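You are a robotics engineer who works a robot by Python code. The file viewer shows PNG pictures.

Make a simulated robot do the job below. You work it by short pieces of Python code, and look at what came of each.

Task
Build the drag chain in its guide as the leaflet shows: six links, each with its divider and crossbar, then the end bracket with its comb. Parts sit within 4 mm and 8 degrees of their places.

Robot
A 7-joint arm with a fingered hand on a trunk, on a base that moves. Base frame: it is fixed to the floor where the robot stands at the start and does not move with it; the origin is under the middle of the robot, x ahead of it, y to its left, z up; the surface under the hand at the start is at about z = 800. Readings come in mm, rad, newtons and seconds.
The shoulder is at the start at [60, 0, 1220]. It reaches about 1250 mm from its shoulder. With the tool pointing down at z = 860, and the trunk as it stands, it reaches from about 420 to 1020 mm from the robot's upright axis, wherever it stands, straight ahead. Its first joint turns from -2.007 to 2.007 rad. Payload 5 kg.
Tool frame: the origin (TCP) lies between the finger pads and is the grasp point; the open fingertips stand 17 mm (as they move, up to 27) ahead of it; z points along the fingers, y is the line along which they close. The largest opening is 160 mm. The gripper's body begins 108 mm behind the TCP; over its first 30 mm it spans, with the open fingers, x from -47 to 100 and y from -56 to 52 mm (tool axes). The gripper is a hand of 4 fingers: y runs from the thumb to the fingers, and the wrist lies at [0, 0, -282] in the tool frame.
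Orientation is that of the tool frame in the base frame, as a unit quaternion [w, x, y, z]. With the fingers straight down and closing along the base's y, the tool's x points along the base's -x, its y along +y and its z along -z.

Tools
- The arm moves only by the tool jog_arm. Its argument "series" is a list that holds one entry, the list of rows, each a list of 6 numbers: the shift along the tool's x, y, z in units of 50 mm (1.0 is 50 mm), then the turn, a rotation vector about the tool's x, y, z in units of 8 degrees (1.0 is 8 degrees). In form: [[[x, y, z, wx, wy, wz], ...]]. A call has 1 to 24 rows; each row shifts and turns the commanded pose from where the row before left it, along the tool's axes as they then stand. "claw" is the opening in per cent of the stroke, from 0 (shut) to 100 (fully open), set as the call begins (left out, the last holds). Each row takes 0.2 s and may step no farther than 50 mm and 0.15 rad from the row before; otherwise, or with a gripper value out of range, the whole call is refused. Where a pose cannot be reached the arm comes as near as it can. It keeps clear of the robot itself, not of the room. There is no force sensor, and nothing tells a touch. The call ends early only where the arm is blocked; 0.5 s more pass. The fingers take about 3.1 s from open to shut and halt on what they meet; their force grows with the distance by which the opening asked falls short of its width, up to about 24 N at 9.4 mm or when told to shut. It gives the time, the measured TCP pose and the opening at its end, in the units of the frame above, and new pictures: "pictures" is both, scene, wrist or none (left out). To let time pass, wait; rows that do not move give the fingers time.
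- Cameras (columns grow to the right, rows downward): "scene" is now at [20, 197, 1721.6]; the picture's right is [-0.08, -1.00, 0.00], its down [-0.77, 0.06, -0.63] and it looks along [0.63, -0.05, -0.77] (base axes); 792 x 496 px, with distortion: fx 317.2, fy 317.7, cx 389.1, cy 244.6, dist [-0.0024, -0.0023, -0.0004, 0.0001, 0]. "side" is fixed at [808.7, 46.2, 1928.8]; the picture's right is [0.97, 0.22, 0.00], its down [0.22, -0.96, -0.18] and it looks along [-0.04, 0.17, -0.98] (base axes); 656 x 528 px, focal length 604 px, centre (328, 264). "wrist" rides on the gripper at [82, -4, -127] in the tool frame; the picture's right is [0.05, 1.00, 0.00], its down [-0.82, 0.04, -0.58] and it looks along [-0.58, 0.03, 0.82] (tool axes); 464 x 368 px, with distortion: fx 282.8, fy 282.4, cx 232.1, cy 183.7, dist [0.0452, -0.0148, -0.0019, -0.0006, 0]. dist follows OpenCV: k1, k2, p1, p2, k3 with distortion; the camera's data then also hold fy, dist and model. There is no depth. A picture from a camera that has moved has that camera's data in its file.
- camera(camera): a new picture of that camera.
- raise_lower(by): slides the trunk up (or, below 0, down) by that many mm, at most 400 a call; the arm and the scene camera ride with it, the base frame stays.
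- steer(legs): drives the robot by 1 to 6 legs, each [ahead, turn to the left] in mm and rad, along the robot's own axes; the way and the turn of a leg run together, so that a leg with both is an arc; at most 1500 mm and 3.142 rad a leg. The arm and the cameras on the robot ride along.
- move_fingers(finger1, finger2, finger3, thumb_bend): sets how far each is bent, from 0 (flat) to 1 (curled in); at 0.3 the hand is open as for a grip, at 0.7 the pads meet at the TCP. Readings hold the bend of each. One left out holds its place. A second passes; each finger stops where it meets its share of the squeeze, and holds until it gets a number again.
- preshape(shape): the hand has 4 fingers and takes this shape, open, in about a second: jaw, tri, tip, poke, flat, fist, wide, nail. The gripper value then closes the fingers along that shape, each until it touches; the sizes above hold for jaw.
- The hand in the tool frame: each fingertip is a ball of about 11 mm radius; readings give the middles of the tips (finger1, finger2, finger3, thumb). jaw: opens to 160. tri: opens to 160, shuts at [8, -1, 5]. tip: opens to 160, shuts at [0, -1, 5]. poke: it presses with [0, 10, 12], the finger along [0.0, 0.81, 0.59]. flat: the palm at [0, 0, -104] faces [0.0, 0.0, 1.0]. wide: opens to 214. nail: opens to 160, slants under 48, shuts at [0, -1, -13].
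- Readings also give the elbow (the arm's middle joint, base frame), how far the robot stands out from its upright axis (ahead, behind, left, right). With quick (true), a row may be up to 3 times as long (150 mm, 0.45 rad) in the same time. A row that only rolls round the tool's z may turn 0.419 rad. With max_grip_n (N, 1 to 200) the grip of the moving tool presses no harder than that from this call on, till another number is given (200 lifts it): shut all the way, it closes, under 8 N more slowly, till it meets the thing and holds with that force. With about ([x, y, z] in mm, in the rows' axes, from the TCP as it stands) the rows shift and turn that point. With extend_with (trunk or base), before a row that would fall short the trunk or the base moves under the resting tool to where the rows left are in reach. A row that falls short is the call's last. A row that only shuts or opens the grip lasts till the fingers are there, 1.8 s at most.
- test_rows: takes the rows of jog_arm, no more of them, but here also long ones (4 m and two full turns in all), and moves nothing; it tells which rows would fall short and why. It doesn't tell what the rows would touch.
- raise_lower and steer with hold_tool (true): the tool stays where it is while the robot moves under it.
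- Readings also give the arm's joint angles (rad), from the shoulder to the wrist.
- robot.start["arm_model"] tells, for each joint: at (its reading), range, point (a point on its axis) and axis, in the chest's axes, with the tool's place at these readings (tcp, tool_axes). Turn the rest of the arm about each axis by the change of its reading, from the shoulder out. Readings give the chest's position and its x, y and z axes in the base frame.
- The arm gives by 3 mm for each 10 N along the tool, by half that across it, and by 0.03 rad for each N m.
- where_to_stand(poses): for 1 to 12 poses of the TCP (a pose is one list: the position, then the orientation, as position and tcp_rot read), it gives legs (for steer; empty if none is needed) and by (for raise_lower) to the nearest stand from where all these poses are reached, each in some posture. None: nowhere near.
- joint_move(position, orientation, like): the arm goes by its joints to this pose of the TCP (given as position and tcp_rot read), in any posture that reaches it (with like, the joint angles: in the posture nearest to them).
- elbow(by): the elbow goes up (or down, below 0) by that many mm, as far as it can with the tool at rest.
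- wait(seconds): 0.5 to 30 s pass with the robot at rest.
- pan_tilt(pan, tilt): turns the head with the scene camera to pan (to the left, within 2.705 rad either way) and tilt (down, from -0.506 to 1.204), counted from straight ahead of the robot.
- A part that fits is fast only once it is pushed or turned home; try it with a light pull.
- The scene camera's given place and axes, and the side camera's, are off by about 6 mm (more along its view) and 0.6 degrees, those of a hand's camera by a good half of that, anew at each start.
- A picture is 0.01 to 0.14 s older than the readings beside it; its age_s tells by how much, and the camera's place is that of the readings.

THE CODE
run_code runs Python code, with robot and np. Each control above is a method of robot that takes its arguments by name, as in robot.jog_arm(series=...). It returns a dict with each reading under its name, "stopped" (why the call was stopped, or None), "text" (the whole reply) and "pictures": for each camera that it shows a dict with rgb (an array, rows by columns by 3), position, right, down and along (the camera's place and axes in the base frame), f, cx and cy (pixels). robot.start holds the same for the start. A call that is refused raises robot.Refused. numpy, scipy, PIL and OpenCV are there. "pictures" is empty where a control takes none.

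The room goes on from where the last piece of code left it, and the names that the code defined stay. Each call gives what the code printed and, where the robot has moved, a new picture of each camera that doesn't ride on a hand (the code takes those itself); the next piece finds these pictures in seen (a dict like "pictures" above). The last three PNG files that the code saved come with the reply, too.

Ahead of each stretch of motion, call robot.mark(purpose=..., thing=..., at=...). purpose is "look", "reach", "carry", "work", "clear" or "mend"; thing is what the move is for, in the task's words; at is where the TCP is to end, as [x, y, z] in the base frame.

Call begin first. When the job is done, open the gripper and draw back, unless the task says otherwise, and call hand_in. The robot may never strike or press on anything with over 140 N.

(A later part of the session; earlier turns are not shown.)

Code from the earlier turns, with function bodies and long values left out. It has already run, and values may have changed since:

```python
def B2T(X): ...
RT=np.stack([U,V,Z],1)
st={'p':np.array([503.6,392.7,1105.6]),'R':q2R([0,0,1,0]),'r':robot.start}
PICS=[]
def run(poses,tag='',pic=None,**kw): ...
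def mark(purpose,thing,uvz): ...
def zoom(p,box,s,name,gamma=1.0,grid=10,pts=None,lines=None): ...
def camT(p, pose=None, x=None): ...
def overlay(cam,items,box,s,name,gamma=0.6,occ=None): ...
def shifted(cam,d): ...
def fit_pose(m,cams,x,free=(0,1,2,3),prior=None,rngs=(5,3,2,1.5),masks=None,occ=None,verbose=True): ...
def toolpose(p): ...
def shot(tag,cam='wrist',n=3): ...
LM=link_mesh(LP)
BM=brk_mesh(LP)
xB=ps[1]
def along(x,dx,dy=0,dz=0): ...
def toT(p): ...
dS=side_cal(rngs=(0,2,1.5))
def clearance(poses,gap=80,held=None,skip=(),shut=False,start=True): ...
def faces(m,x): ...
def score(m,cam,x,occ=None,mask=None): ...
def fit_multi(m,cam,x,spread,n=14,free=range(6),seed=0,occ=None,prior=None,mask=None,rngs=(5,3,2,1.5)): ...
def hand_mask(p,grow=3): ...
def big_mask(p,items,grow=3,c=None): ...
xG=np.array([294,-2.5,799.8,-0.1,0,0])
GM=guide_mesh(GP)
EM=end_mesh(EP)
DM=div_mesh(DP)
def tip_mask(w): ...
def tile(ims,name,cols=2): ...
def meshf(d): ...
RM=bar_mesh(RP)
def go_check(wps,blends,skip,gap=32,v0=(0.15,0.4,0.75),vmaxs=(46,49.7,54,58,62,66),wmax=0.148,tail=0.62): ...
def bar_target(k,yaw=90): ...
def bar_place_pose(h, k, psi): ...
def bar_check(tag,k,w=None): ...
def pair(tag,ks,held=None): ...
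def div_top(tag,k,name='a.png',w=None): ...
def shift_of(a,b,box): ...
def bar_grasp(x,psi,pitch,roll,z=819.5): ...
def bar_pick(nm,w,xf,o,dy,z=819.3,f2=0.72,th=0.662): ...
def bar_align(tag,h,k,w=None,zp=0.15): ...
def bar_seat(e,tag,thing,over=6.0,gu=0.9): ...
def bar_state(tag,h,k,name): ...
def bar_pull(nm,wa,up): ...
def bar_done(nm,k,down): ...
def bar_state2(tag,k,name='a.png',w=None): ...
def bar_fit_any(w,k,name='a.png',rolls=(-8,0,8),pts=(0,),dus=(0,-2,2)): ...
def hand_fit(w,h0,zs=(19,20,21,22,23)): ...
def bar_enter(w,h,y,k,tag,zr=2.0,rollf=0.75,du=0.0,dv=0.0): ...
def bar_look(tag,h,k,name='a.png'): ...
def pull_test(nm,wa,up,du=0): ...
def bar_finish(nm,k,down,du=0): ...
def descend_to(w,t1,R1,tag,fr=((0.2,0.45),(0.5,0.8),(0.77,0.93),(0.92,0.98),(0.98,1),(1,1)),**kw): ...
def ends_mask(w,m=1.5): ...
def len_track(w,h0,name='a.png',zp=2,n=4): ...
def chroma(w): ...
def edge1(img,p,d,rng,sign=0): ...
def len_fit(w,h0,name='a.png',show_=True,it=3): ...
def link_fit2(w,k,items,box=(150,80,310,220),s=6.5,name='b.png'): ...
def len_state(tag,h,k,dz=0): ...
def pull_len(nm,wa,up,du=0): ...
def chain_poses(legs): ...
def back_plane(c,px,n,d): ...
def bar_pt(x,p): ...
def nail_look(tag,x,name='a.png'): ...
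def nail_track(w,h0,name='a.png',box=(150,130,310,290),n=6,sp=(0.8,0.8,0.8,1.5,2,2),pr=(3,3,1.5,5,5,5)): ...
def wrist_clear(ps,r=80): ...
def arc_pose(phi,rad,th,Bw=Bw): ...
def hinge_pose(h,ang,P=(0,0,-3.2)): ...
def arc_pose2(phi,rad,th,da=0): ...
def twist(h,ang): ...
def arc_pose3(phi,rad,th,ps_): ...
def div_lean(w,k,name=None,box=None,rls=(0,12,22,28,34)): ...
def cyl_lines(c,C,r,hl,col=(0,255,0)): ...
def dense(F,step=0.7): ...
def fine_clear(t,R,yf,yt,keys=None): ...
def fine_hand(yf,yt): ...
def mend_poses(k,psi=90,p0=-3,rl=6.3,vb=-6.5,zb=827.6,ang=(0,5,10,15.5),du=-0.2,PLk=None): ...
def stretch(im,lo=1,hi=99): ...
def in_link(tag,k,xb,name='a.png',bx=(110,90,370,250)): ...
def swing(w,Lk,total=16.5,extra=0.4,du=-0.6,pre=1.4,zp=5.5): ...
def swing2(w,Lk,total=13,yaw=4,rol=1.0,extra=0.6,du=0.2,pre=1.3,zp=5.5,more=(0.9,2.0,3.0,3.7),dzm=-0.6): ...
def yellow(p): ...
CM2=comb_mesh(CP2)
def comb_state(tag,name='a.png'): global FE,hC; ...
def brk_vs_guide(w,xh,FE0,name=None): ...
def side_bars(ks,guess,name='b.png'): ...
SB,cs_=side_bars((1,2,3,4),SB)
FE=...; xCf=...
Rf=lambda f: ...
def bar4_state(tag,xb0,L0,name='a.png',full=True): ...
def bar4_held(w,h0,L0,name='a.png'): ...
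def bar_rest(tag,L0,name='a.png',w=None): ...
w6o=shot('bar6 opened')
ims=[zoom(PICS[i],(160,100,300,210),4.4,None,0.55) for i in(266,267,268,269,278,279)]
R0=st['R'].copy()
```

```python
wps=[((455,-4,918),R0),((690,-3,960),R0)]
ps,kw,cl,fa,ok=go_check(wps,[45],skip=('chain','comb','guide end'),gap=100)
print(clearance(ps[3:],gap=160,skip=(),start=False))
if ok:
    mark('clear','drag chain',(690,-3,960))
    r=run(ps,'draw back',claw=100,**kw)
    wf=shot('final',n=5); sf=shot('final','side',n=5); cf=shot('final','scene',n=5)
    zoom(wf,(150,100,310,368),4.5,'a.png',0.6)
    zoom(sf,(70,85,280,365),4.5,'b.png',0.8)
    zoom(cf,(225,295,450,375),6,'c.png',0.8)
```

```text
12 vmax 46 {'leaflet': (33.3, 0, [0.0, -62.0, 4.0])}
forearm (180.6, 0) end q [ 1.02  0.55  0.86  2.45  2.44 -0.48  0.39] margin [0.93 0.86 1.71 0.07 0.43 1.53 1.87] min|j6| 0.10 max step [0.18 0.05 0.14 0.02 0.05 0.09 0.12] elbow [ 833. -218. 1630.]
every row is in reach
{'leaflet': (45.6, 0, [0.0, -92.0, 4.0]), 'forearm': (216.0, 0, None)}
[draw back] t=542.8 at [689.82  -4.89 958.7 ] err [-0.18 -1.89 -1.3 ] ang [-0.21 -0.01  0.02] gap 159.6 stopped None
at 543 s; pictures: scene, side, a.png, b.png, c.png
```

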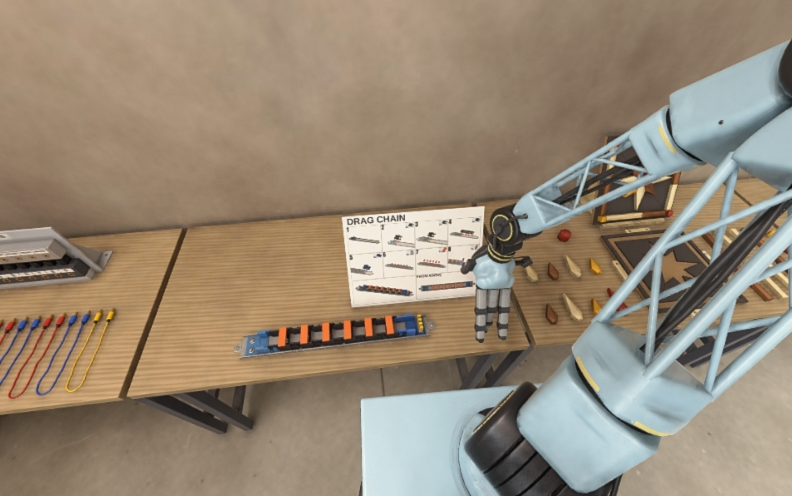

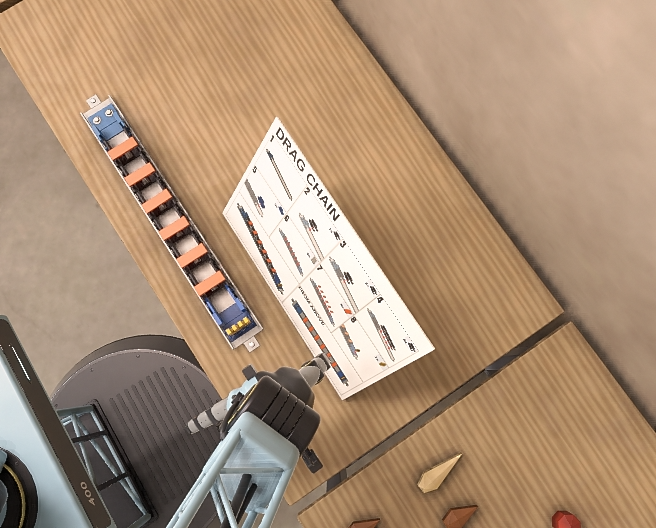

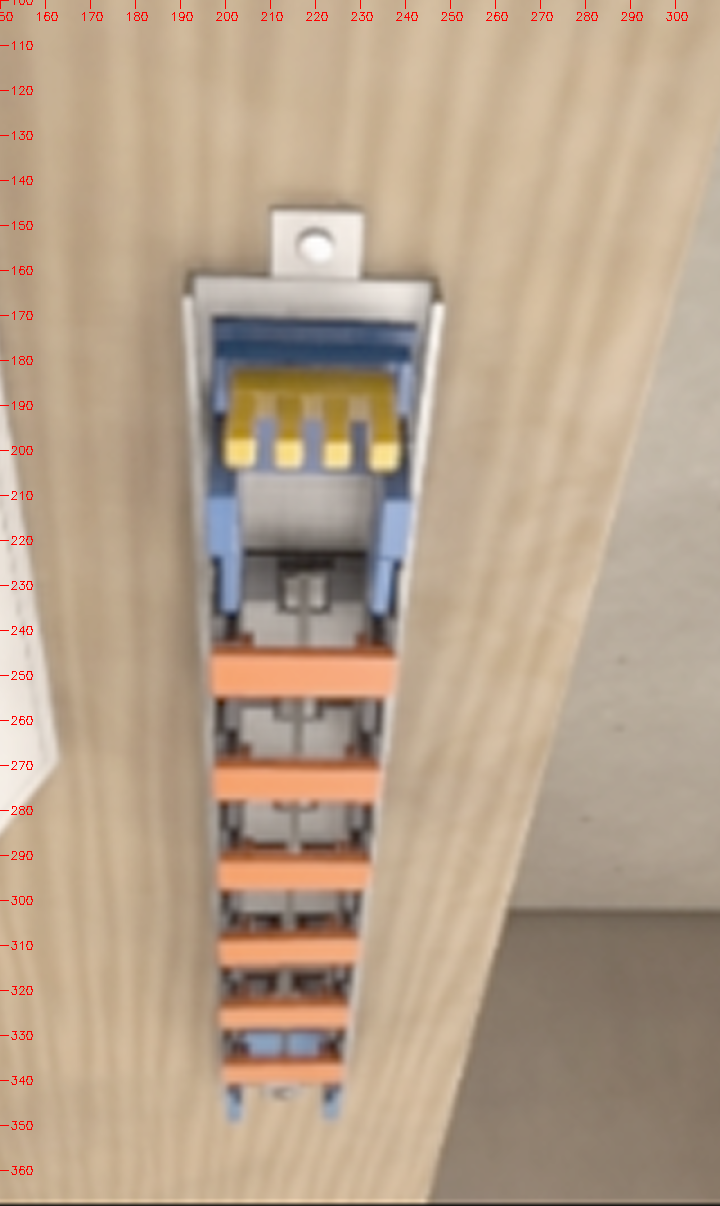

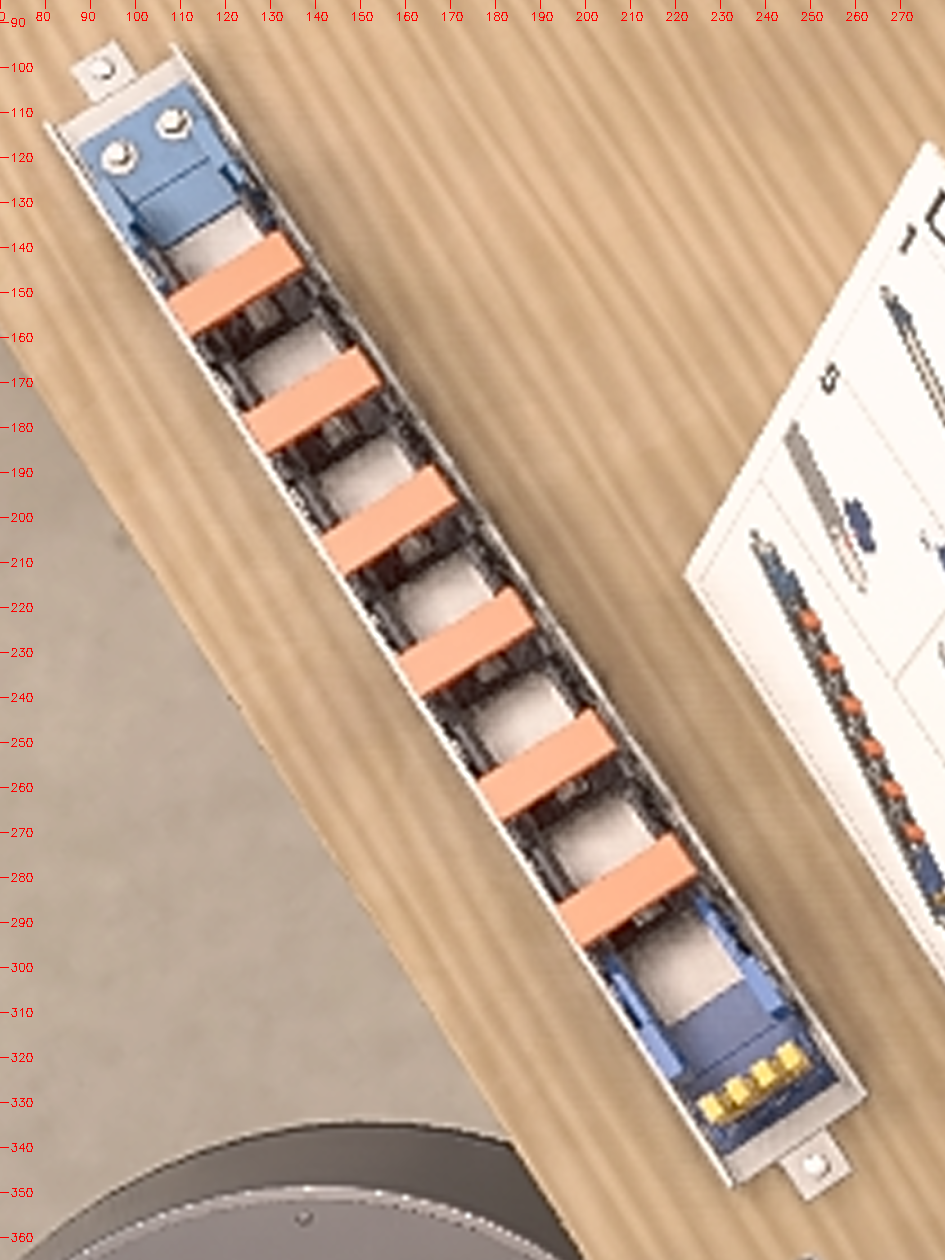

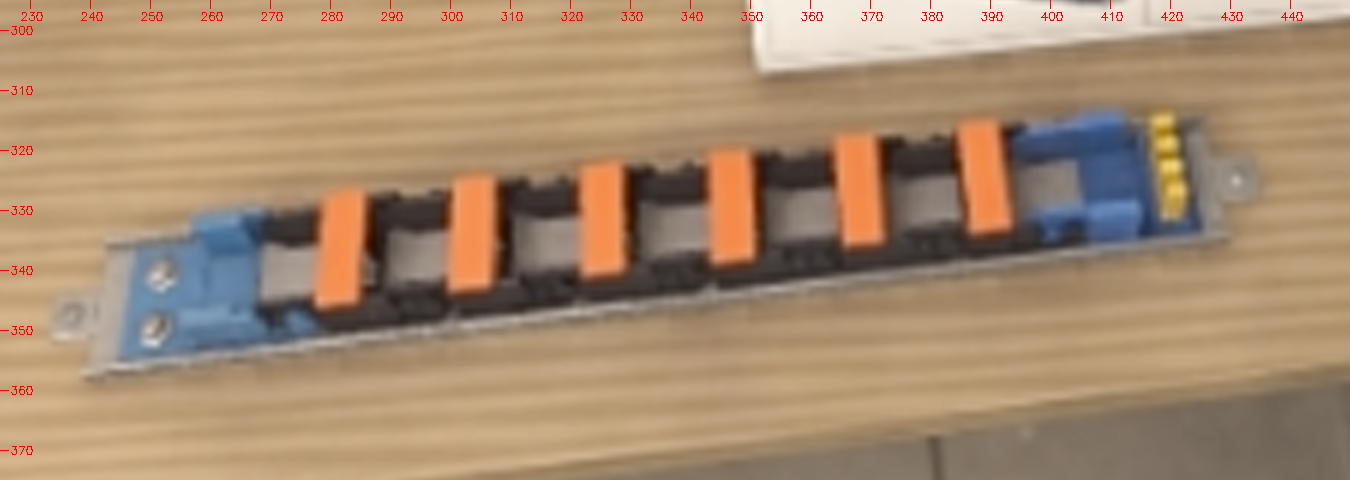

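```python
g={k:np.array(SB[k],float) for k in SB}
for k in (5,6):
    g[k]=g[4].copy(); g[k][0]=g[3][0]+61.9*(k-3); g[k][3]=90
g[4][0]=g[3][0]+62; g[4][3]=90
SBf,csf=side_bars([1,2,3,4,5,6],g,'b.png')
s0=robot.start['pictures']['side']['rgb'] if 'side' in robot.start['pictures'] else [p for p in PICS if p['cam']=='side'][0]['rgb']
tile([s0,sf['rgb']],'c.png')
print(xCf,FE)
```

```text
1 [143.85  -2.75  90.49] from nominal -0.1 score 10.2
2 [206.16  -2.15  89.99] from nominal 0.1 score 10.4
3 [267.76  -2.55  92.97] from nominal -0.4 score 10.6
4 [330.94  -3.01  89.24] from nominal 0.6 score 10.9
5 [393.52  -2.69  90.  ] from nominal 1.1 score 11.0
6 [455.42  -2.96  89.94] from nominal 0.8 score 10.8
start [81.76 -3.15]
[547.57  -3.84 809.83 -90.71  -0.02   0.25] [514.75  -3.78 803.    -0.57   0.     0.  ]
at 543 s; pictures: b.png, c.png
```

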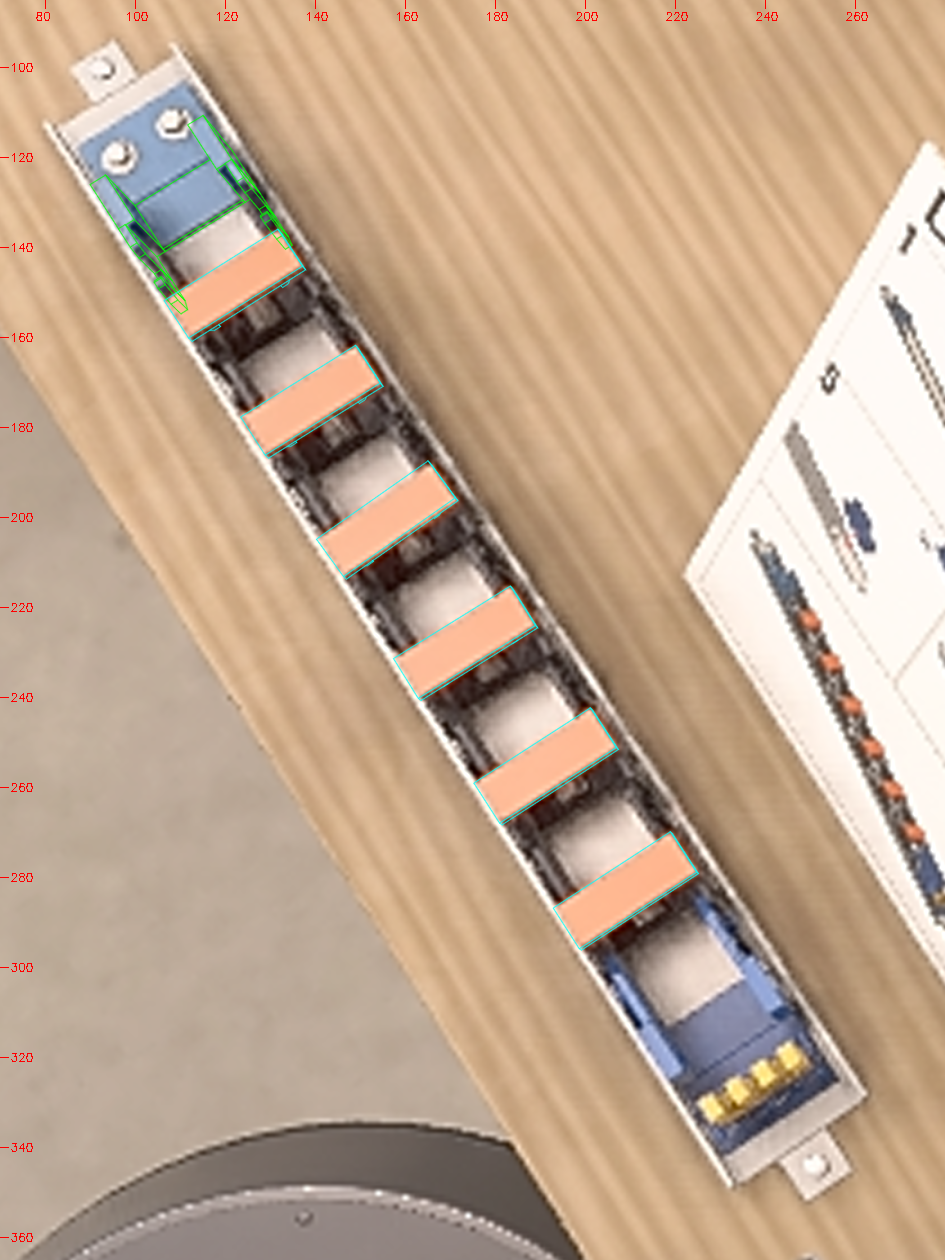

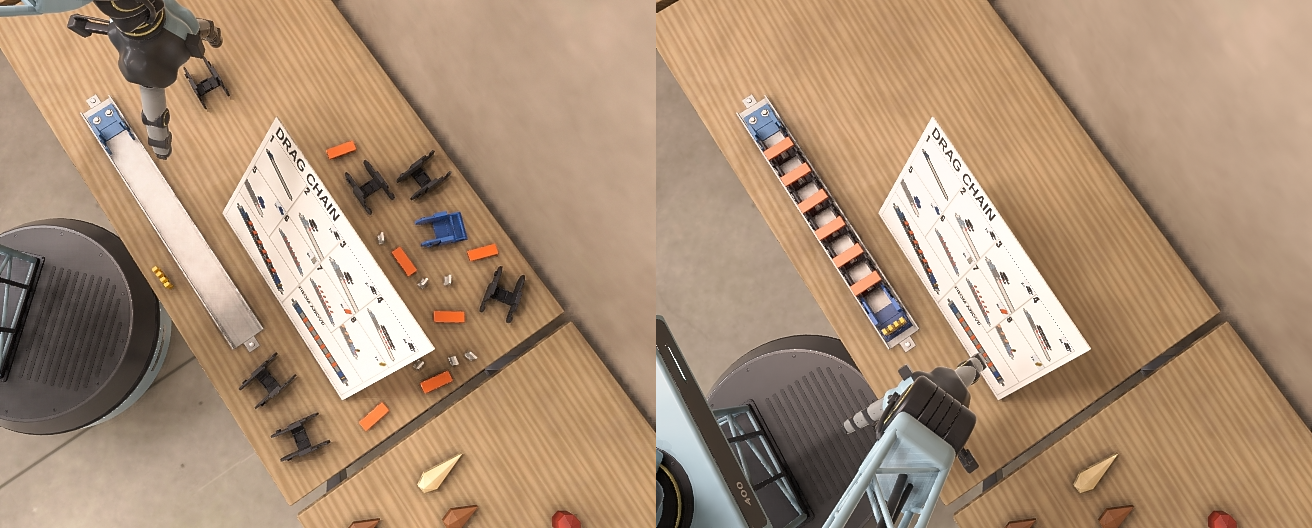

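```python
print({k:np.round(SB[k],2) for k in SB})
for i in (265,270,272):
    w=PICS[i];c=camT(w);hm=hand_mask(w)
    L0=np.r_[268,-2.6,802.9,1.5,0,0]
    xb0=np.r_[along(L0,0,0,29.5)[:3],91.5,0,0]
    occ=np.vstack([faces(RM,xb0)]+[faces(LM,along(L0,d)) for d in(-62,62)]+[faces(RM,np.r_[along(L0,d,0,29.5)[:3],90,0,0]) for d in(-62,62,124)]+[faces(DM,along(L0,0,0,4.6))])
    Lk=fit_multi(LM,c,L0,[1.2,0.9,0.3,1.5,0,0],n=10,free=(0,1,2,3),prior=[3,3,0.7,4,1,1],occ=occ,mask=hm|big_mask(w,[faces(RM,xb0)],2,c),rngs=(3,2,1.5,1.2))
    xb0=np.r_[along(Lk,0,0,29.5)[:3],90+Lk[3],0,0]
    xb=fit_multi(RM,c,xb0,[0.6,0.4,0,1.5,0,0],n=6,free=(0,1,3),prior=[3,3,1,4,1,1],mask=tip_mask(w),occ=faces(LM,Lk),rngs=(2.5,1.5,1.2))
    print(i,'bar - place',np.r_[(xb-xb0)[:2],xb[3]-xb0[3]].round(2))
    if i==270: overlay(c,[(RM,xb,(0,255,0)),(LM,Lk,(0,255,255))],(160,165,290,300),8,'a.png',0.55,occ=np.vstack([occ,faces(LM,Lk)])); zoom(w,(160,165,290,300),8,'b.png',0.55)
sides=[(i,p) for i,p in enumerate(PICS) if p['cam']=='side']
print([(i,p['tag'],p['r'].get('time')) for i,p in sides])
```

```text
{1: array([143.91,  -2.73, 832.4 ,  90.57,   0.  ,   0.  ]), 2: array([205.72,  -2.14, 832.4 ,  90.91,   0.  ,   0.  ]), 3: array([268.02,  -1.52, 832.4 ,  92.23,   0.  ,   0.  ]), 4: array([323.23,  -1.16, 832.4 ,  95.47,   0.  ,   0.  ])}
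best [267.7   -2.01 802.45  -0.36   0.     0.  ] score 6.55
best [267.53  -2.27 831.95  91.12   0.     0.  ] score 8.63
265 bar - place [-0.17 -0.26  1.48]
best [268.13  -3.5  803.15  -0.36   0.     0.  ] score 6.37
best [267.79  -3.63 832.65  91.18   0.     0.  ] score 8.33
270 bar - place [-0.34 -0.13  1.54]
best [266.86  -2.72 802.58  -0.49   0.     0.  ] score 6.66
best [266.37  -2.98 832.08  91.14   0.     0.  ] score 7.78
272 bar - place [-0.49 -0.26  1.62]
[(34, 'side now', 69.7), (113, 'side leaf', 253.3), (118, 'side B3', 259.7), (128, 'side pull', 277.8), (176, 'side drop', 376.5), (192, 'side now', 398.0), (207, 'side chain', 429.2), (223, 'now', 449.6), (257, 'chain', 504.7), (261, 'chain', 509.8), (283, 'final', 542.8), (285, 'chain', 542.8)]
at 543 s; pictures: a.png, b.png
```

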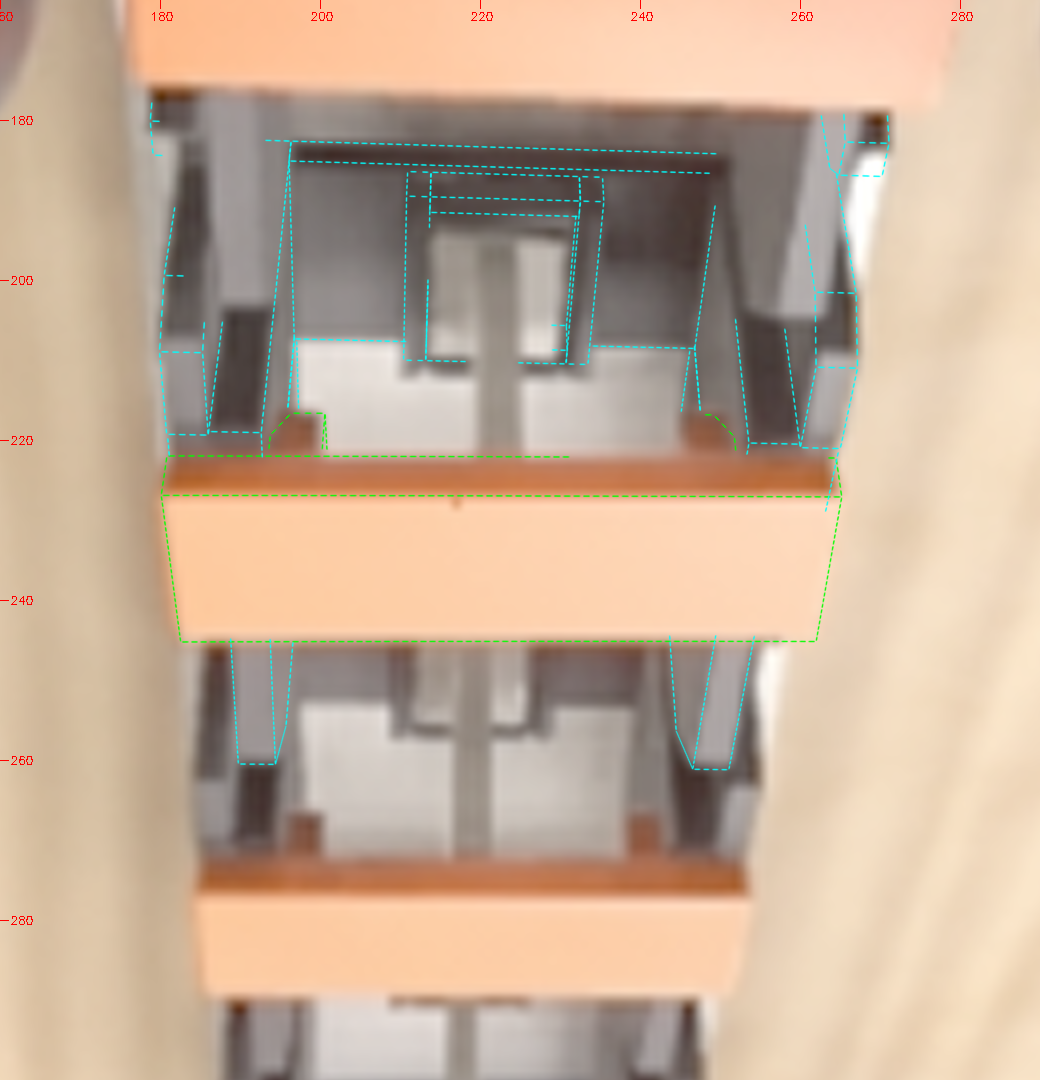

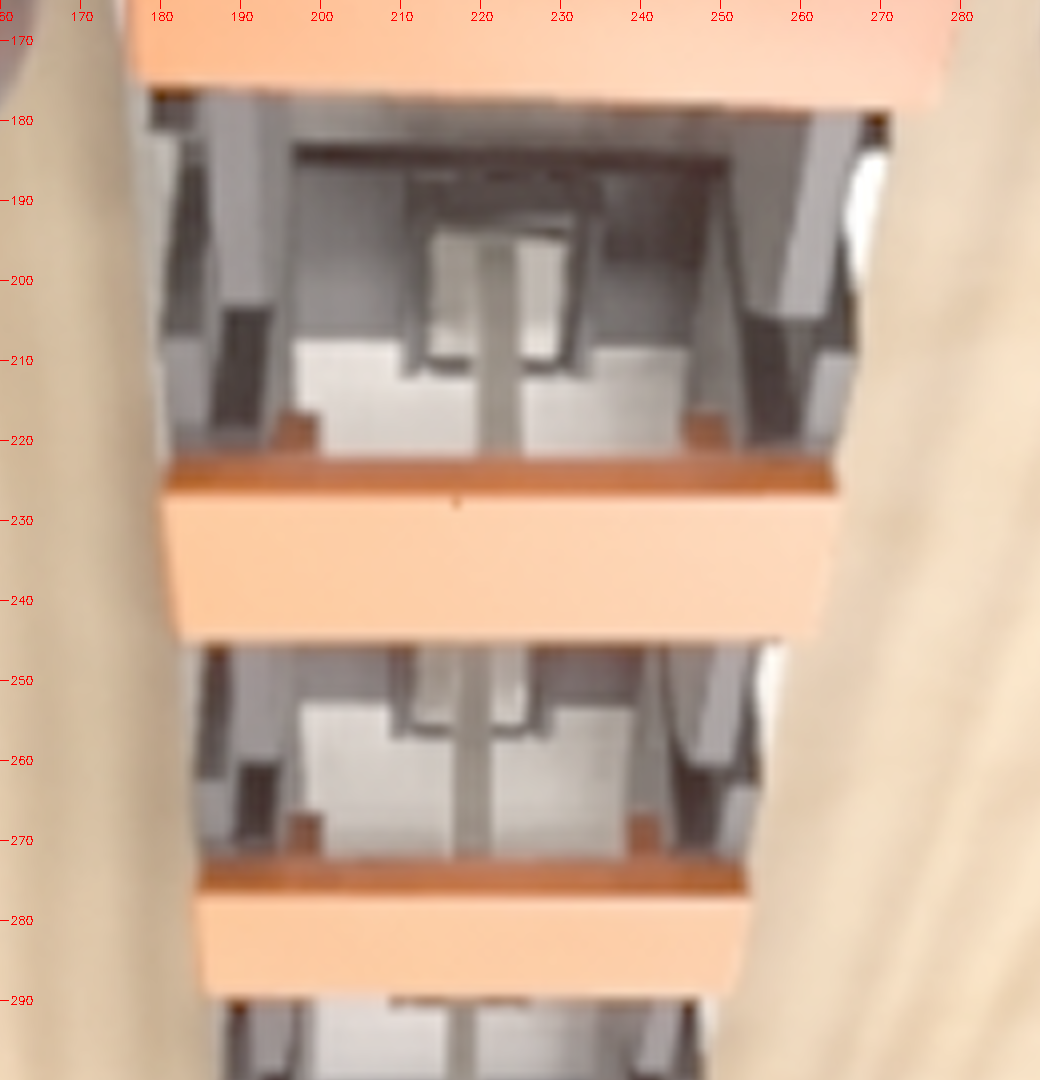

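```python
for i,p in enumerate(PICS):
    if 140<=i<=226:
        rr=p['r'];
        if p['cam']=='wrist':
            t,R=toolpose(p); y=RT.T@R[:,1]
            print(i,p['tag'],rr.get('time'),rr.get('finger_gap'),B2T(t).round(0),'ydir',y.round(2))
        else: print(i,p['tag'],p['cam'],rr.get('time'))
```

```text
140 B1 grip 300.0 135.2 [369. 345. 819.] ydir [ 0.97 -0.22 -0.  ]
141 B1 grip2 301.1 134.2 [369. 345. 820.] ydir [ 0.97 -0.22 -0.  ]
142 B1 lift 302.3 135.5 [367. 346. 843.] ydir [ 0.97 -0.22 -0.  ]
143 B1 above 306.3 135.0 [205.  -4. 870.] ydir [ 1.   -0.01 -0.06]
144 B1 press 308.4 135.5 [206.  -4. 850.] ydir [ 1.    0.   -0.06]
145 B1 pull 309.5 135.0 [205.  -4. 852.] ydir [ 1.    0.   -0.06]
146 B1b pull 310.7 134.5 [206.  -3. 855.] ydir [ 1.    0.   -0.06]
147 B1 open 312.5 19.5 [206.  -4. 849.] ydir [ 1.    0.   -0.06]
148 B2 hover 317.7 33.8 [616. 321. 837.] ydir [-0.01  1.   -0.01]
149 B2 down 319.4 33.8 [619. 321. 820.] ydir [-0.    1.   -0.01]
150 B2 grip 320.7 135.6 [620. 321. 820.] ydir [-0.    1.   -0.01]
151 B2 grip2 321.7 132.3 [620. 321. 820.] ydir [-0.    1.   -0.01]
152 B2 over 3 327.0 131.4 [264.  -3. 868.] ydir [ 1.    0.   -0.02]
153 B2 seated 329.2 135.3 [267.  -1. 852.] ydir [ 1.    0.01 -0.01]
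154 B2 reseated 331.0 139.3 [266.  -2. 846.] ydir [ 1.    0.01 -0.02]
155 B2 centred 332.1 140.4 [267.  -2. 846.] ydir [ 1.    0.01 -0.02]
156 B2 loose 333.7 35.8 [267.  -1. 853.] ydir [ 1.    0.01 -0.02]
157 B2 regrip 335.4 133.8 [266.  -2. 854.] ydir [ 1.    0.01 -0.02]
158 B2 press 337.0 135.5 [268.  -1. 850.] ydir [ 1.   -0.02 -0.02]
159 B2 pull 337.9 132.7 [264.  -1. 856.] ydir [ 1.   -0.02 -0.02]
160 B2 open 339.8 16.8 [267.  -3. 851.] ydir [ 1.   -0.02 -0.02]
161 B2 open 339.8 16.8 [267.  -3. 851.] ydir [ 1.   -0.02 -0.02]
162 B4 hover 345.5 33.6 [749. 331. 836.] ydir [ 0.82 -0.57 -0.01]
163 B4 down 347.1 33.6 [751. 330. 820.] ydir [ 0.81 -0.58 -0.01]
164 B4 grip 348.5 133.6 [751. 330. 820.] ydir [ 0.81 -0.58 -0.01]
165 B4 over 4 353.6 132.0 [325.  -1. 866.] ydir [1. 0. 0.]
166 B4 entered 355.4 131.9 [327.  -0. 854.] ydir [1.   0.01 0.09]
167 B4 pressed 356.9 135.2 [326.  -2. 849.] ydir [1.   0.01 0.09]
168 B4 pull 357.9 133.4 [327.  -1. 854.] ydir [1.   0.01 0.09]
169 B4 open 359.8 15.9 [325.  -2. 848.] ydir [1.   0.01 0.09]
170 B4 open 359.8 15.9 [325.  -2. 848.] ydir [1.   0.01 0.09]
171 B5 hover 365.6 34.2 [834. 242. 837.] ydir [ 0.98 -0.18 -0.01]
172 B5 down 367.5 34.2 [833. 240. 820.] ydir [ 0.98 -0.19 -0.  ]
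173 B5 grip 369.0 131.4 [834. 240. 820.] ydir [ 0.98 -0.19 -0.01]
174 B5 grip2 371.0 134.3 [833. 240. 821.] ydir [ 0.98 -0.19 -0.01]
175 B5 over 5 376.5 132.6 [389.  -4. 865.] ydir [ 1.    0.01 -0.02]
176 side drop side 376.5
177 scene drop scene 376.5
178 wrist drop 376.5 132.6 [389.  -4. 865.] ydir [ 1.    0.01 -0.02]
179 fallen 378.9 69.3 [582.   9. 878.] ydir [ 0.78 -0.63  0.  ]
180 scene fallen scene 378.9
181 B6 hover 382.1 69.4 [822. 112. 836.] ydir [ 0.11 -0.99  0.  ]
182 B6 down 383.5 69.4 [822. 109. 822.] ydir [ 0.1  -0.99  0.02]
183 B6 trim 384.3 69.6 [820. 111. 819.] ydir [ 0.11 -0.99  0.02]
184 B6 grip 386.1 50.3 [820. 112. 819.] ydir [ 0.1  -0.99  0.02]
185 B6 lift 387.3 50.1 [823. 109. 838.] ydir [ 0.1  -0.99  0.02]
186 B6 over 5 390.9 49.3 [392.  -4. 865.] ydir [-0.01 -1.    0.02]
187 B6 entered 392.7 49.3 [391.  -1. 856.] ydir [-0.01 -1.    0.02]
188 B6 pressed 394.1 50.3 [392.  -2. 850.] ydir [-0.01 -1.    0.01]
189 B6 pull 395.1 49.3 [392.  -2. 855.] ydir [-0.01 -1.    0.02]
190 B6 open 398.0 70.6 [392.  -2. 851.] ydir [-0.01 -1.    0.02]
191 B6 open 398.0 70.6 [392.  -2. 851.] ydir [-0.01 -1.    0.02]
192 side now side 398.0
193 nail hover 405.0 30.4 [600.  29. 844.] ydir [ 0.78 -0.63  0.  ]
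194 nail hover 405.0 30.4 [600.  29. 844.] ydir [ 0.78 -0.63  0.  ]
195 nail down 406.5 30.3 [600.  30. 809.] ydir [ 0.78 -0.62  0.01]
196 nail touch 407.7 30.3 [599.  29. 799.] ydir [ 0.78 -0.62  0.01]
197 nail touch2 408.6 30.3 [598.  31. 798.] ydir [ 0.78 -0.62  0.01]
198 nail settle 409.3 30.4 [599.  30. 798.] ydir [ 0.78 -0.62  0.01]
199 nail shut 410.1 19.8 [600.  31. 799.] ydir [ 0.78 -0.62  0.01]
200 nail lift 411.4 14.2 [600.  32. 824.] ydir [ 0.78 -0.62  0.01]
201 stand up 415.9 11.2 [821. -12. 857.] ydir [ 0.31 -0.95  0.  ]
202 lean over 418.2 11.1 [794. -22. 846.] ydir [ 0.31 -0.95  0.  ]
203 lay over 420.1 0.0 [764. -27. 826.] ydir [ 0.18 -0.98 -0.  ]
204 roll over 422.4 0.0 [768.  -6. 824.] ydir [ 0.18 -0.98  0.01]
205 after roll 425.1 158.2 [802. -19. 872.] ydir [ 0.2  -0.98  0.  ]
206 B5b hover 429.2 70.3 [778. -19. 835.] ydir [ 0.99 -0.16  0.02]
207 side chain side 429.2
208 B5b down 430.7 70.3 [779. -17. 820.] ydir [ 0.99 -0.16  0.02]
209 B5b grip 432.5 50.2 [779. -17. 821.] ydir [ 0.99 -0.16  0.02]
210 B5b over 6 436.1 49.7 [454.  -3. 864.] ydir [ 0.   -1.    0.02]
211 B5b entered 437.7 49.7 [455.  -2. 856.] ydir [-0.01 -1.    0.02]
212 B5b pressed 439.2 51.0 [455.  -2. 852.] ydir [-0.   -1.    0.02]
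213 B5b pull 440.4 49.4 [457.  -4. 855.] ydir [-0.01 -1.    0.02]
214 B5b pull2 441.3 42.3 [456.  -4. 859.] ydir [-0.01 -1.    0.02]
215 tmp 444.0 64.8 [455.  -4. 850.] ydir [-0.   -1.    0.02]
216 B5b retake 444.0 64.8 [455.  -4. 850.] ydir [-0.   -1.    0.02]
217 tipped 444.0 64.8 [455.  -4. 850.] ydir [-0.   -1.    0.02]
218 scene tipped scene 444.0
219 B5b pinch 445.8 51.0 [456.  -3. 851.] ydir [-0.   -1.    0.02]
220 B5b pull3 446.9 50.6 [456.  -3. 855.] ydir [-0.   -1.    0.02]
221 B5b open 449.6 66.6 [455.  -2. 851.] ydir [-0.   -1.    0.02]
222 now 449.6 66.6 [455.  -2. 851.] ydir [-0.   -1.    0.02]
223 now side 449.6
224 now scene 449.6
225 M5 hover 454.0 27.1 [390.  -9. 868.] ydir [0.99 0.01 0.11]
226 M5 around 455.5 26.4 [393.  -9. 835.] ydir [0.99 0.   0.11]
at 543 s; pictures: none, as the robot has not moved
```

```python
for i in (176,192,207,223,257,261,283,285):
    sd=PICS[i];cs_=shifted(toT(sd),dS);o=[]
    for k in (1,2,3):
        best=None
        for du in(-5,-3.5,-2,-0.5,1):
            x0=np.array(SBf[k],float);x0[0]+=du;x0[3]=90.5
            oc=faces(LM,np.r_[x0[:2],802.9,0,0,0])
            y_=fit_pose(RM,[cs_],x0,free=(0,1,3),prior=[4,4,1,6,1,1],occ=oc,rngs=(2,1.5,1.2),verbose=False);s_=score(RM,cs_,y_,oc)
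            if best is None or s_>best[0]: best=(s_,y_)
        o.append((best[1][[0,1,3]].round(1).tolist(),round(float(best[0]),1)))
    print(i,sd['r'].get('time'),o)
tile([zoom(PICS[i],(120,70,340,260),3,None,0.55) for i in(158,159,160,165)],'a.png')
tile([zoom(PICS[i],(115,150,205,250),5,None,0.8) for i in(176,192,207,223,257,283)],'b.png',cols=3)
```

```text
176 376.5 [([139.0, -1.2, 90.2], 6.7), ([207.4, -0.5, 88.0], 4.6), ([265.3, -5.5, 86.3], 3.7)]
192 398.0 [([142.8, -2.7, 90.3], 10.0), ([204.3, -1.8, 90.2], 9.0), ([266.0, -1.2, 89.3], 5.6)]
207 429.2 [([142.8, -2.8, 90.3], 10.1), ([204.3, -2.1, 90.1], 10.2), ([266.0, -1.3, 93.0], 10.2)]
223 449.6 [([143.4, -2.6, 91.3], 9.9), ([205.5, -1.3, 90.7], 9.8), ([267.9, -0.9, 91.7], 9.9)]
257 504.7 [([142.8, -2.7, 90.5], 10.0), ([204.2, -1.8, 90.5], 10.0), ([265.8, -1.1, 91.6], 10.1)]
261 509.8 [([143.9, -2.7, 90.5], 10.2), ([206.2, -2.2, 89.8], 10.3), ([268.4, -1.5, 91.1], 10.4)]
283 542.8 [([143.9, -2.8, 90.5], 10.2), ([206.2, -2.2, 89.9], 10.5), ([268.2, -2.5, 91.5], 10.8)]
285 542.8 [([143.9, -2.7, 90.5], 10.2), ([206.2, -2.2, 89.9], 10.5), ([268.3, -2.4, 91.4], 10.8)]
at 543 s; pictures: a.png, b.png
```

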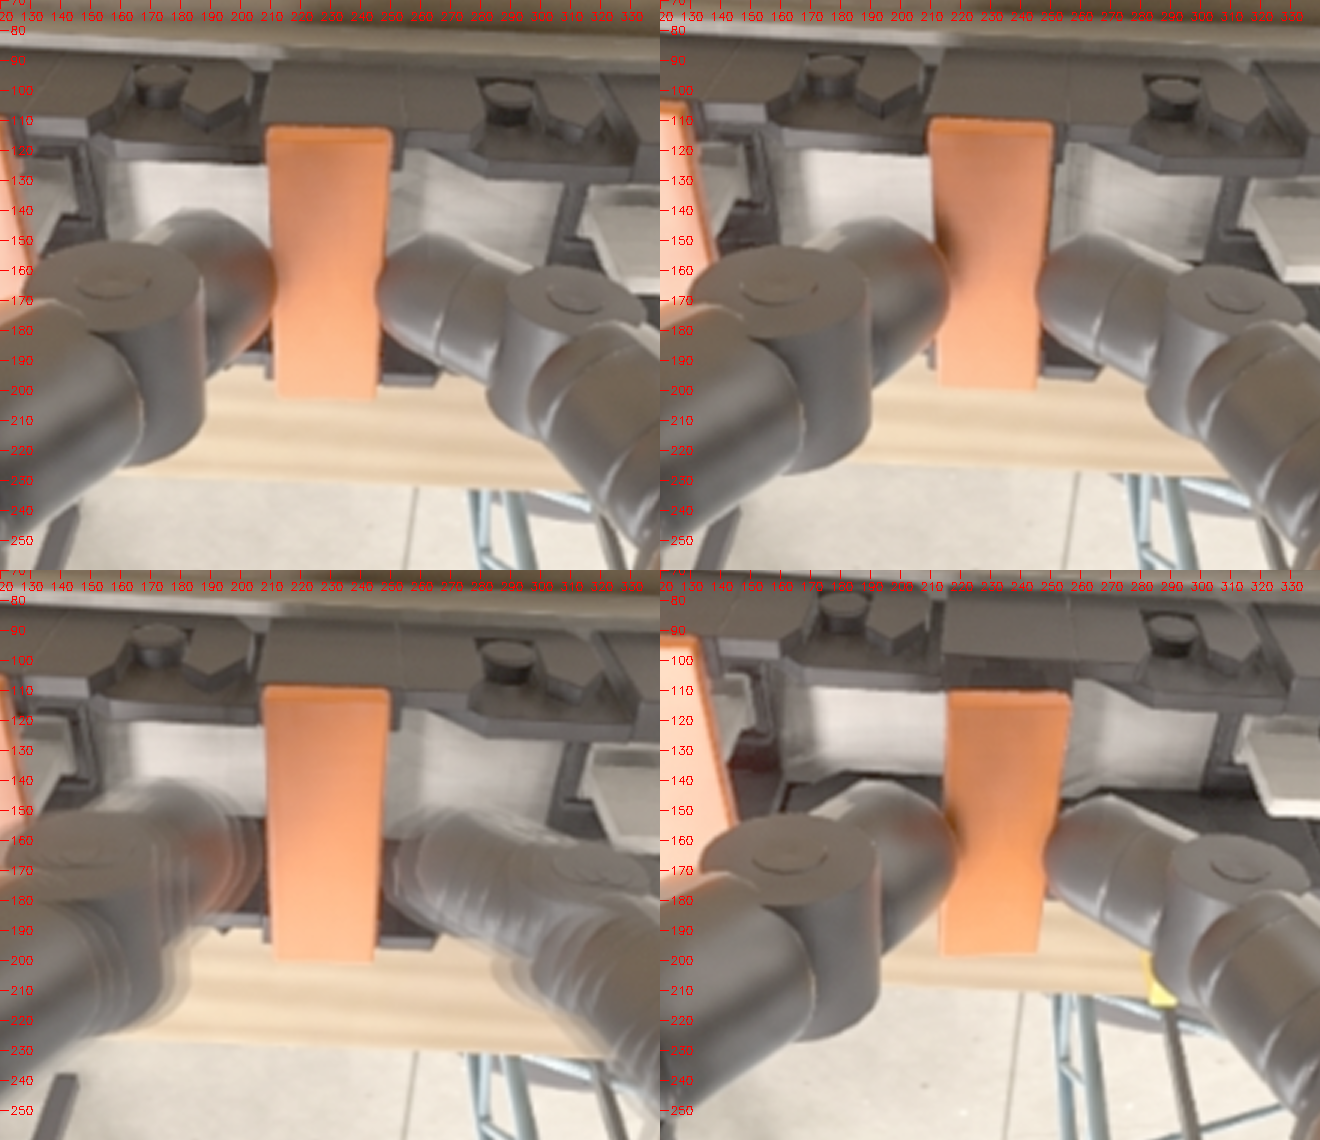

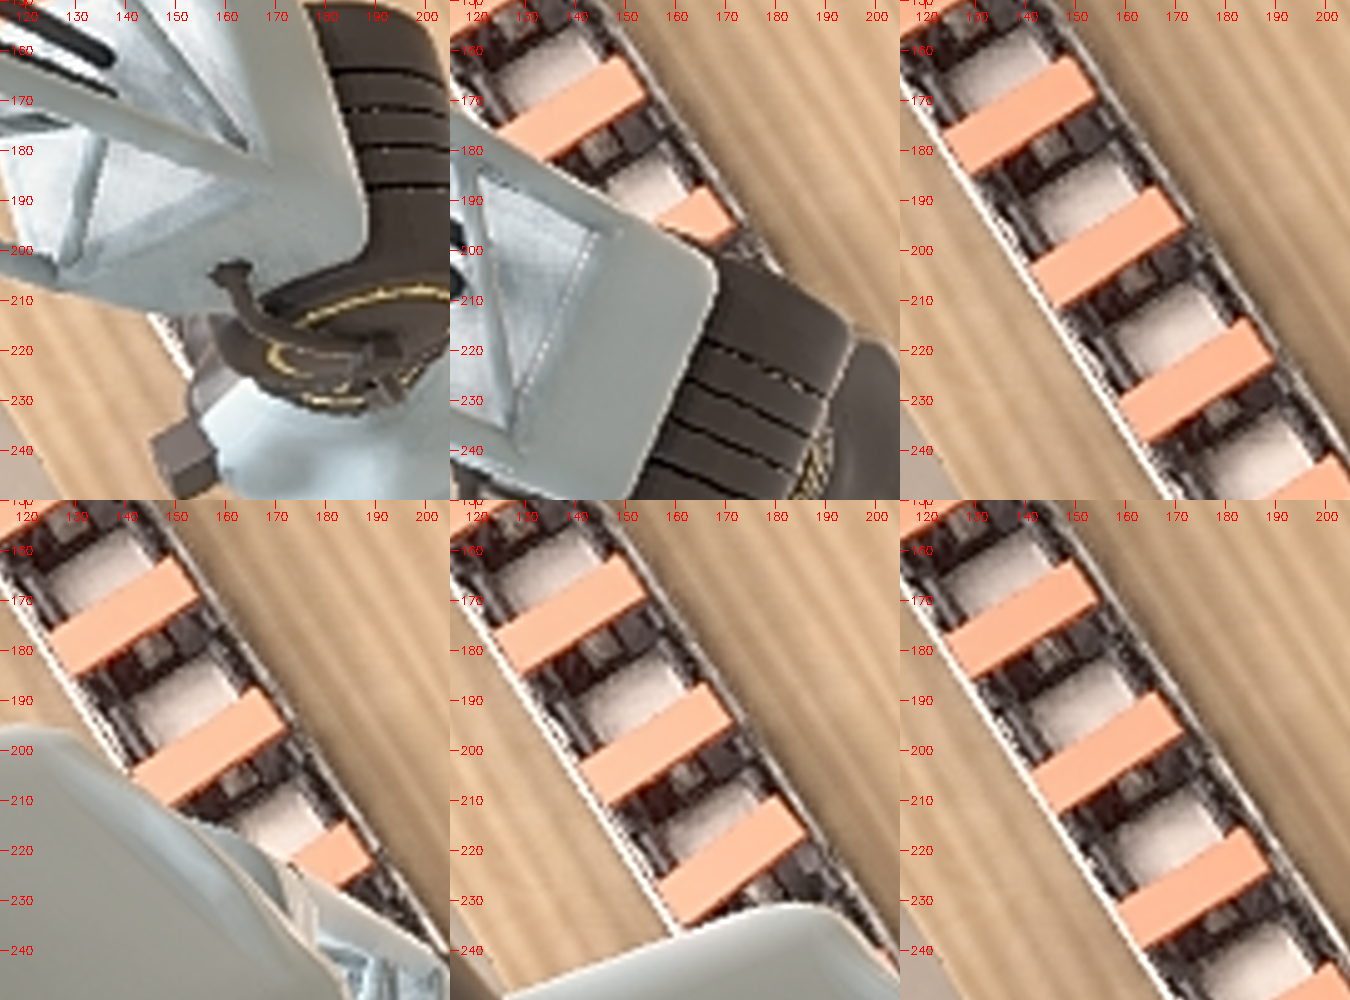

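```python
e,rel=brk_vs_guide(wf,xCf,FE,None)
c=camT(wf)
x0=xCf.copy();x0[:2]+=e[:2]-FE[:2]
xc=fit_multi(CM2,c,x0,[0.8,0.6,0,0.7,0,0],n=6,free=(0,1,3),prior=[3,3,1,4,1,1],mask=hand_mask(wf),occ=faces(EM,e),rngs=(2.5,1.5,1.2))
print('comb in bracket',(xc[:3]-e[:3]).round(2),'earlier',(xCf[:3]-FE[:3]).round(2),'yaw',(xc[3]-e[3]).round(2))
L=[np.r_[SBf[k][0]-(SBf[6][0]-(e[0]-62)),SBf[k][1]-(SBf[6][1]-e[1]),802.9,0,0,0] for k in range(1,7)]
occ=np.vstack([faces(EM,e),faces(CM2,xc)]+[faces(RM,np.r_[l[:2],832.4,90,0,0]) for l in L])
overlay(c,[(EM,e,(0,255,255)),(CM2,xc,(0,255,0))]+[(DM,along(l,0,0,4.6),(255,0,255)) for l in L],(180,160,260,350),7,'a.png',0.6,occ=occ)
zoom(w6o,(170,235,265,368),9,'b.png',0.55)
```

```text
bracket [517.85  -2.67 803.    -0.31   0.     0.  ] guide [294.74  -1.79] rel [223.11  -0.49   3.2 ] yaw -0.21
best [551.8   -2.75 809.83 -90.11  -0.02   0.25] score 7.38
comb in bracket [33.95 -0.08  6.83] earlier [32.82 -0.06  6.83] yaw -89.8
at 543 s; pictures: a.png, b.png
```

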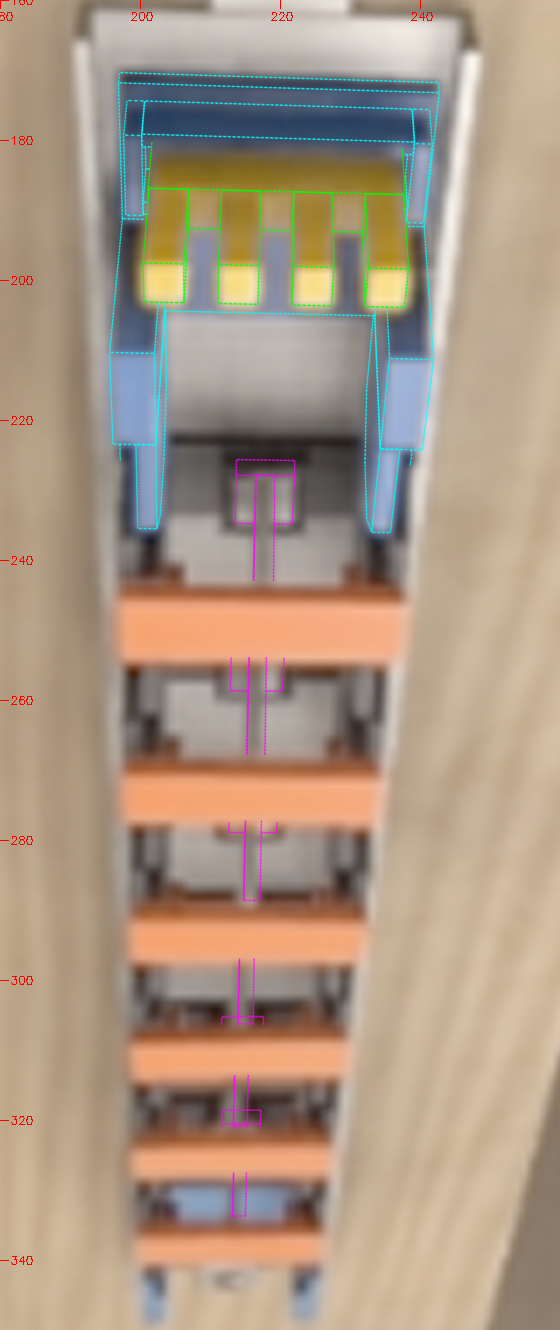

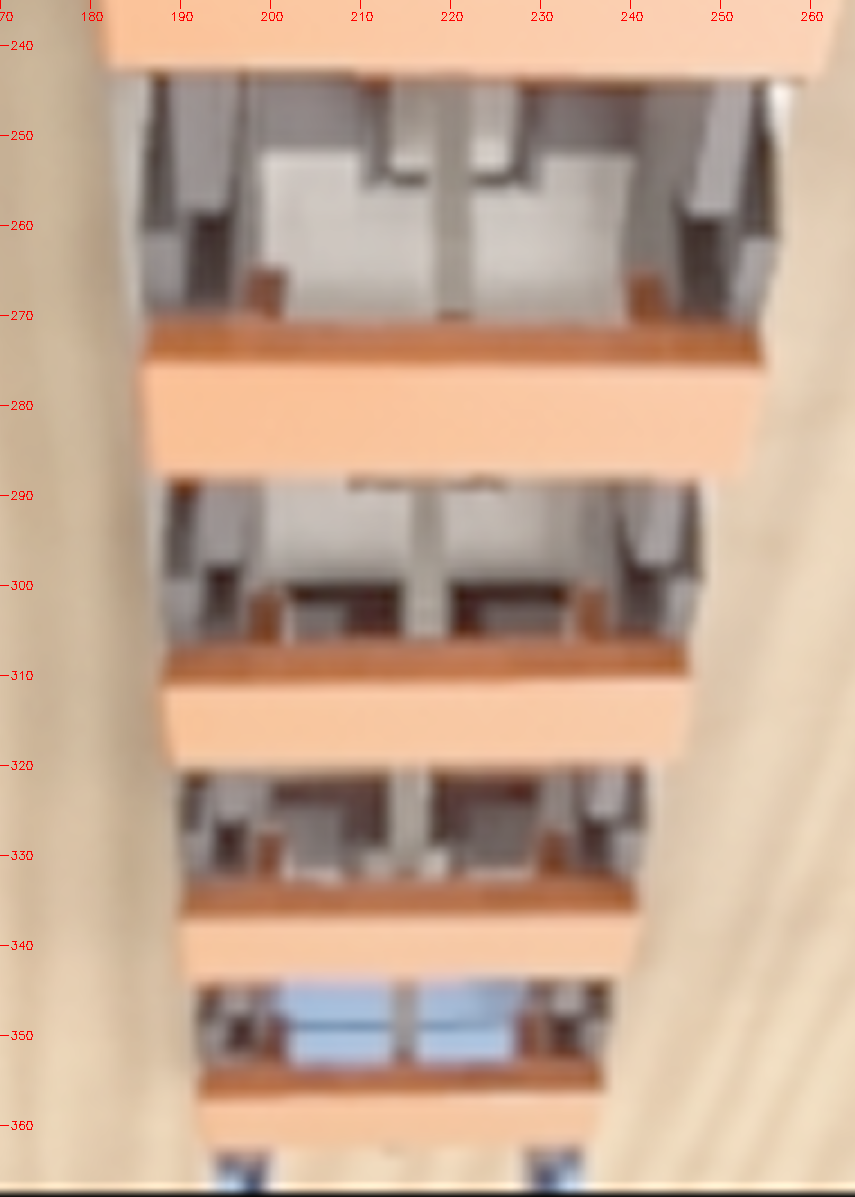

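```python
print('xG',xG,'xB',xB,'dS',dS)
hm=hand_mask(wf)
occ=np.vstack([faces(EM,e),faces(CM2,xc)]+[faces(LM,along(e,-62*k)) for k in(1,2,3)])
for du in(-3,-1.5,0,1.5,3,4.5,6):
    g=fit_pose(GM,[c],xG+[0.9+du,0,0,0,0,0],free=(0,1),rngs=(2,1.5,1.2),occ=occ,masks=[hm],verbose=False);print(du,g[:2].round(2),'score %.2f'%score(GM,c,g,occ,hm),'rel %.2f'%(e[0]-g[0]))
g1=xG.copy();g1[0]=e[0]-219.3;g1[1]=g[1]
g2=xG.copy();g2[0]=e[0]-223.1;g2[1]=g[1]
overlay(c,[(GM,g1,(0,255,0)),(GM,g2,(255,0,255)),(EM,e,(0,255,255))],(180,138,260,215),12,'a.png',0.7,occ=occ)
# side camera
for du in(-3,-1.5,0,1.5,3):
    x0=np.r_[517.0+du,-3,803,0,0,0];oc=np.vstack([faces(LM,along(x0,-62)),faces(CM2,np.r_[x0[0]+33.3,-3,809.8,-90,0,0])])
    es=fit_pose(EM,[csf],x0,free=(0,1,3),prior=[3,3,1,1,1,1],occ=oc,rngs=(2,1.5,1.2),verbose=False)
    cs=fit_pose(CM2,[csf],np.r_[x0[0]+33.3,-3,809.8,-90,0,0],free=(0,1,3),prior=[3,3,1,2,1,1],occ=faces(EM,es),rngs=(2,1.5,1.2),verbose=False)
    gs=fit_pose(GM,[csf],xG+[du,0,0,0,0,0],free=(0,1),rngs=(2,1.5,1.2),occ=np.vstack([faces(EM,es),faces(BM,xB)]+[faces(LM,along(es,-62*k)) for k in range(1,7)]),verbose=False)
    print(du,'bracket',es[[0,1,3]].round(2),'%.1f'%score(EM,csf,es,oc),'comb',cs[[0,1,3]].round(2),'%.1f'%score(CM2,csf,cs,faces(EM,es)),'guide',gs[:2].round(2),'nominal bracket %.1f'%(81.76+7*62.14))
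overlay(csf,[(GM,gs,(255,0,255)),(EM,es,(0,255,255)),(CM2,cs,(0,255,0))],(185,270,275,360),10,'b.png',0.8)
```

```text
xG [294.   -2.5 799.8  -0.1   0.    0. ] xB [ 81.34  -2.74 803.56   0.     0.     0.  ] dS [ 0.33 -0.17  4.09 -0.22 -0.11 -0.19]
-3 [292.88  -1.87] score 6.69 rel 224.97
-1.5 [294.61  -1.86] score 6.72 rel 223.24
0 [294.85  -1.86] score 6.72 rel 223.00
1.5 [294.9   -1.87] score 6.71 rel 222.94
3 [295.24  -1.87] score 6.71 rel 222.61
4.5 [298.3  -1.9] score 6.63 rel 219.55
6 [298.66  -1.9 ] score 6.62 rel 219.19
-3 bracket [513.38  -2.56  -0.08] 6.8 comb [548.01  -2.78 -86.79] 9.0 guide [291.52  -2.7 ] nominal bracket 516.7
-1.5 bracket [517.46  -2.59  -0.12] 7.6 comb [549.07  -2.49 -89.66] 8.8 guide [294.96  -2.68] nominal bracket 516.7
0 bracket [517.69  -2.6   -0.09] 7.7 comb [549.12  -2.5  -89.38] 8.8 guide [295.14  -2.69] nominal bracket 516.7
1.5 bracket [517.86  -2.62  -0.09] 7.8 comb [551.28  -2.33 -87.46] 7.3 guide [295.21  -2.69] nominal bracket 516.7
3 bracket [518.04  -2.6   -0.07] 7.9 comb [553.73  -2.24 -87.62] 6.6 guide [295.41  -2.7 ] nominal bracket 516.7
at 543 s; pictures: a.png, b.png
```

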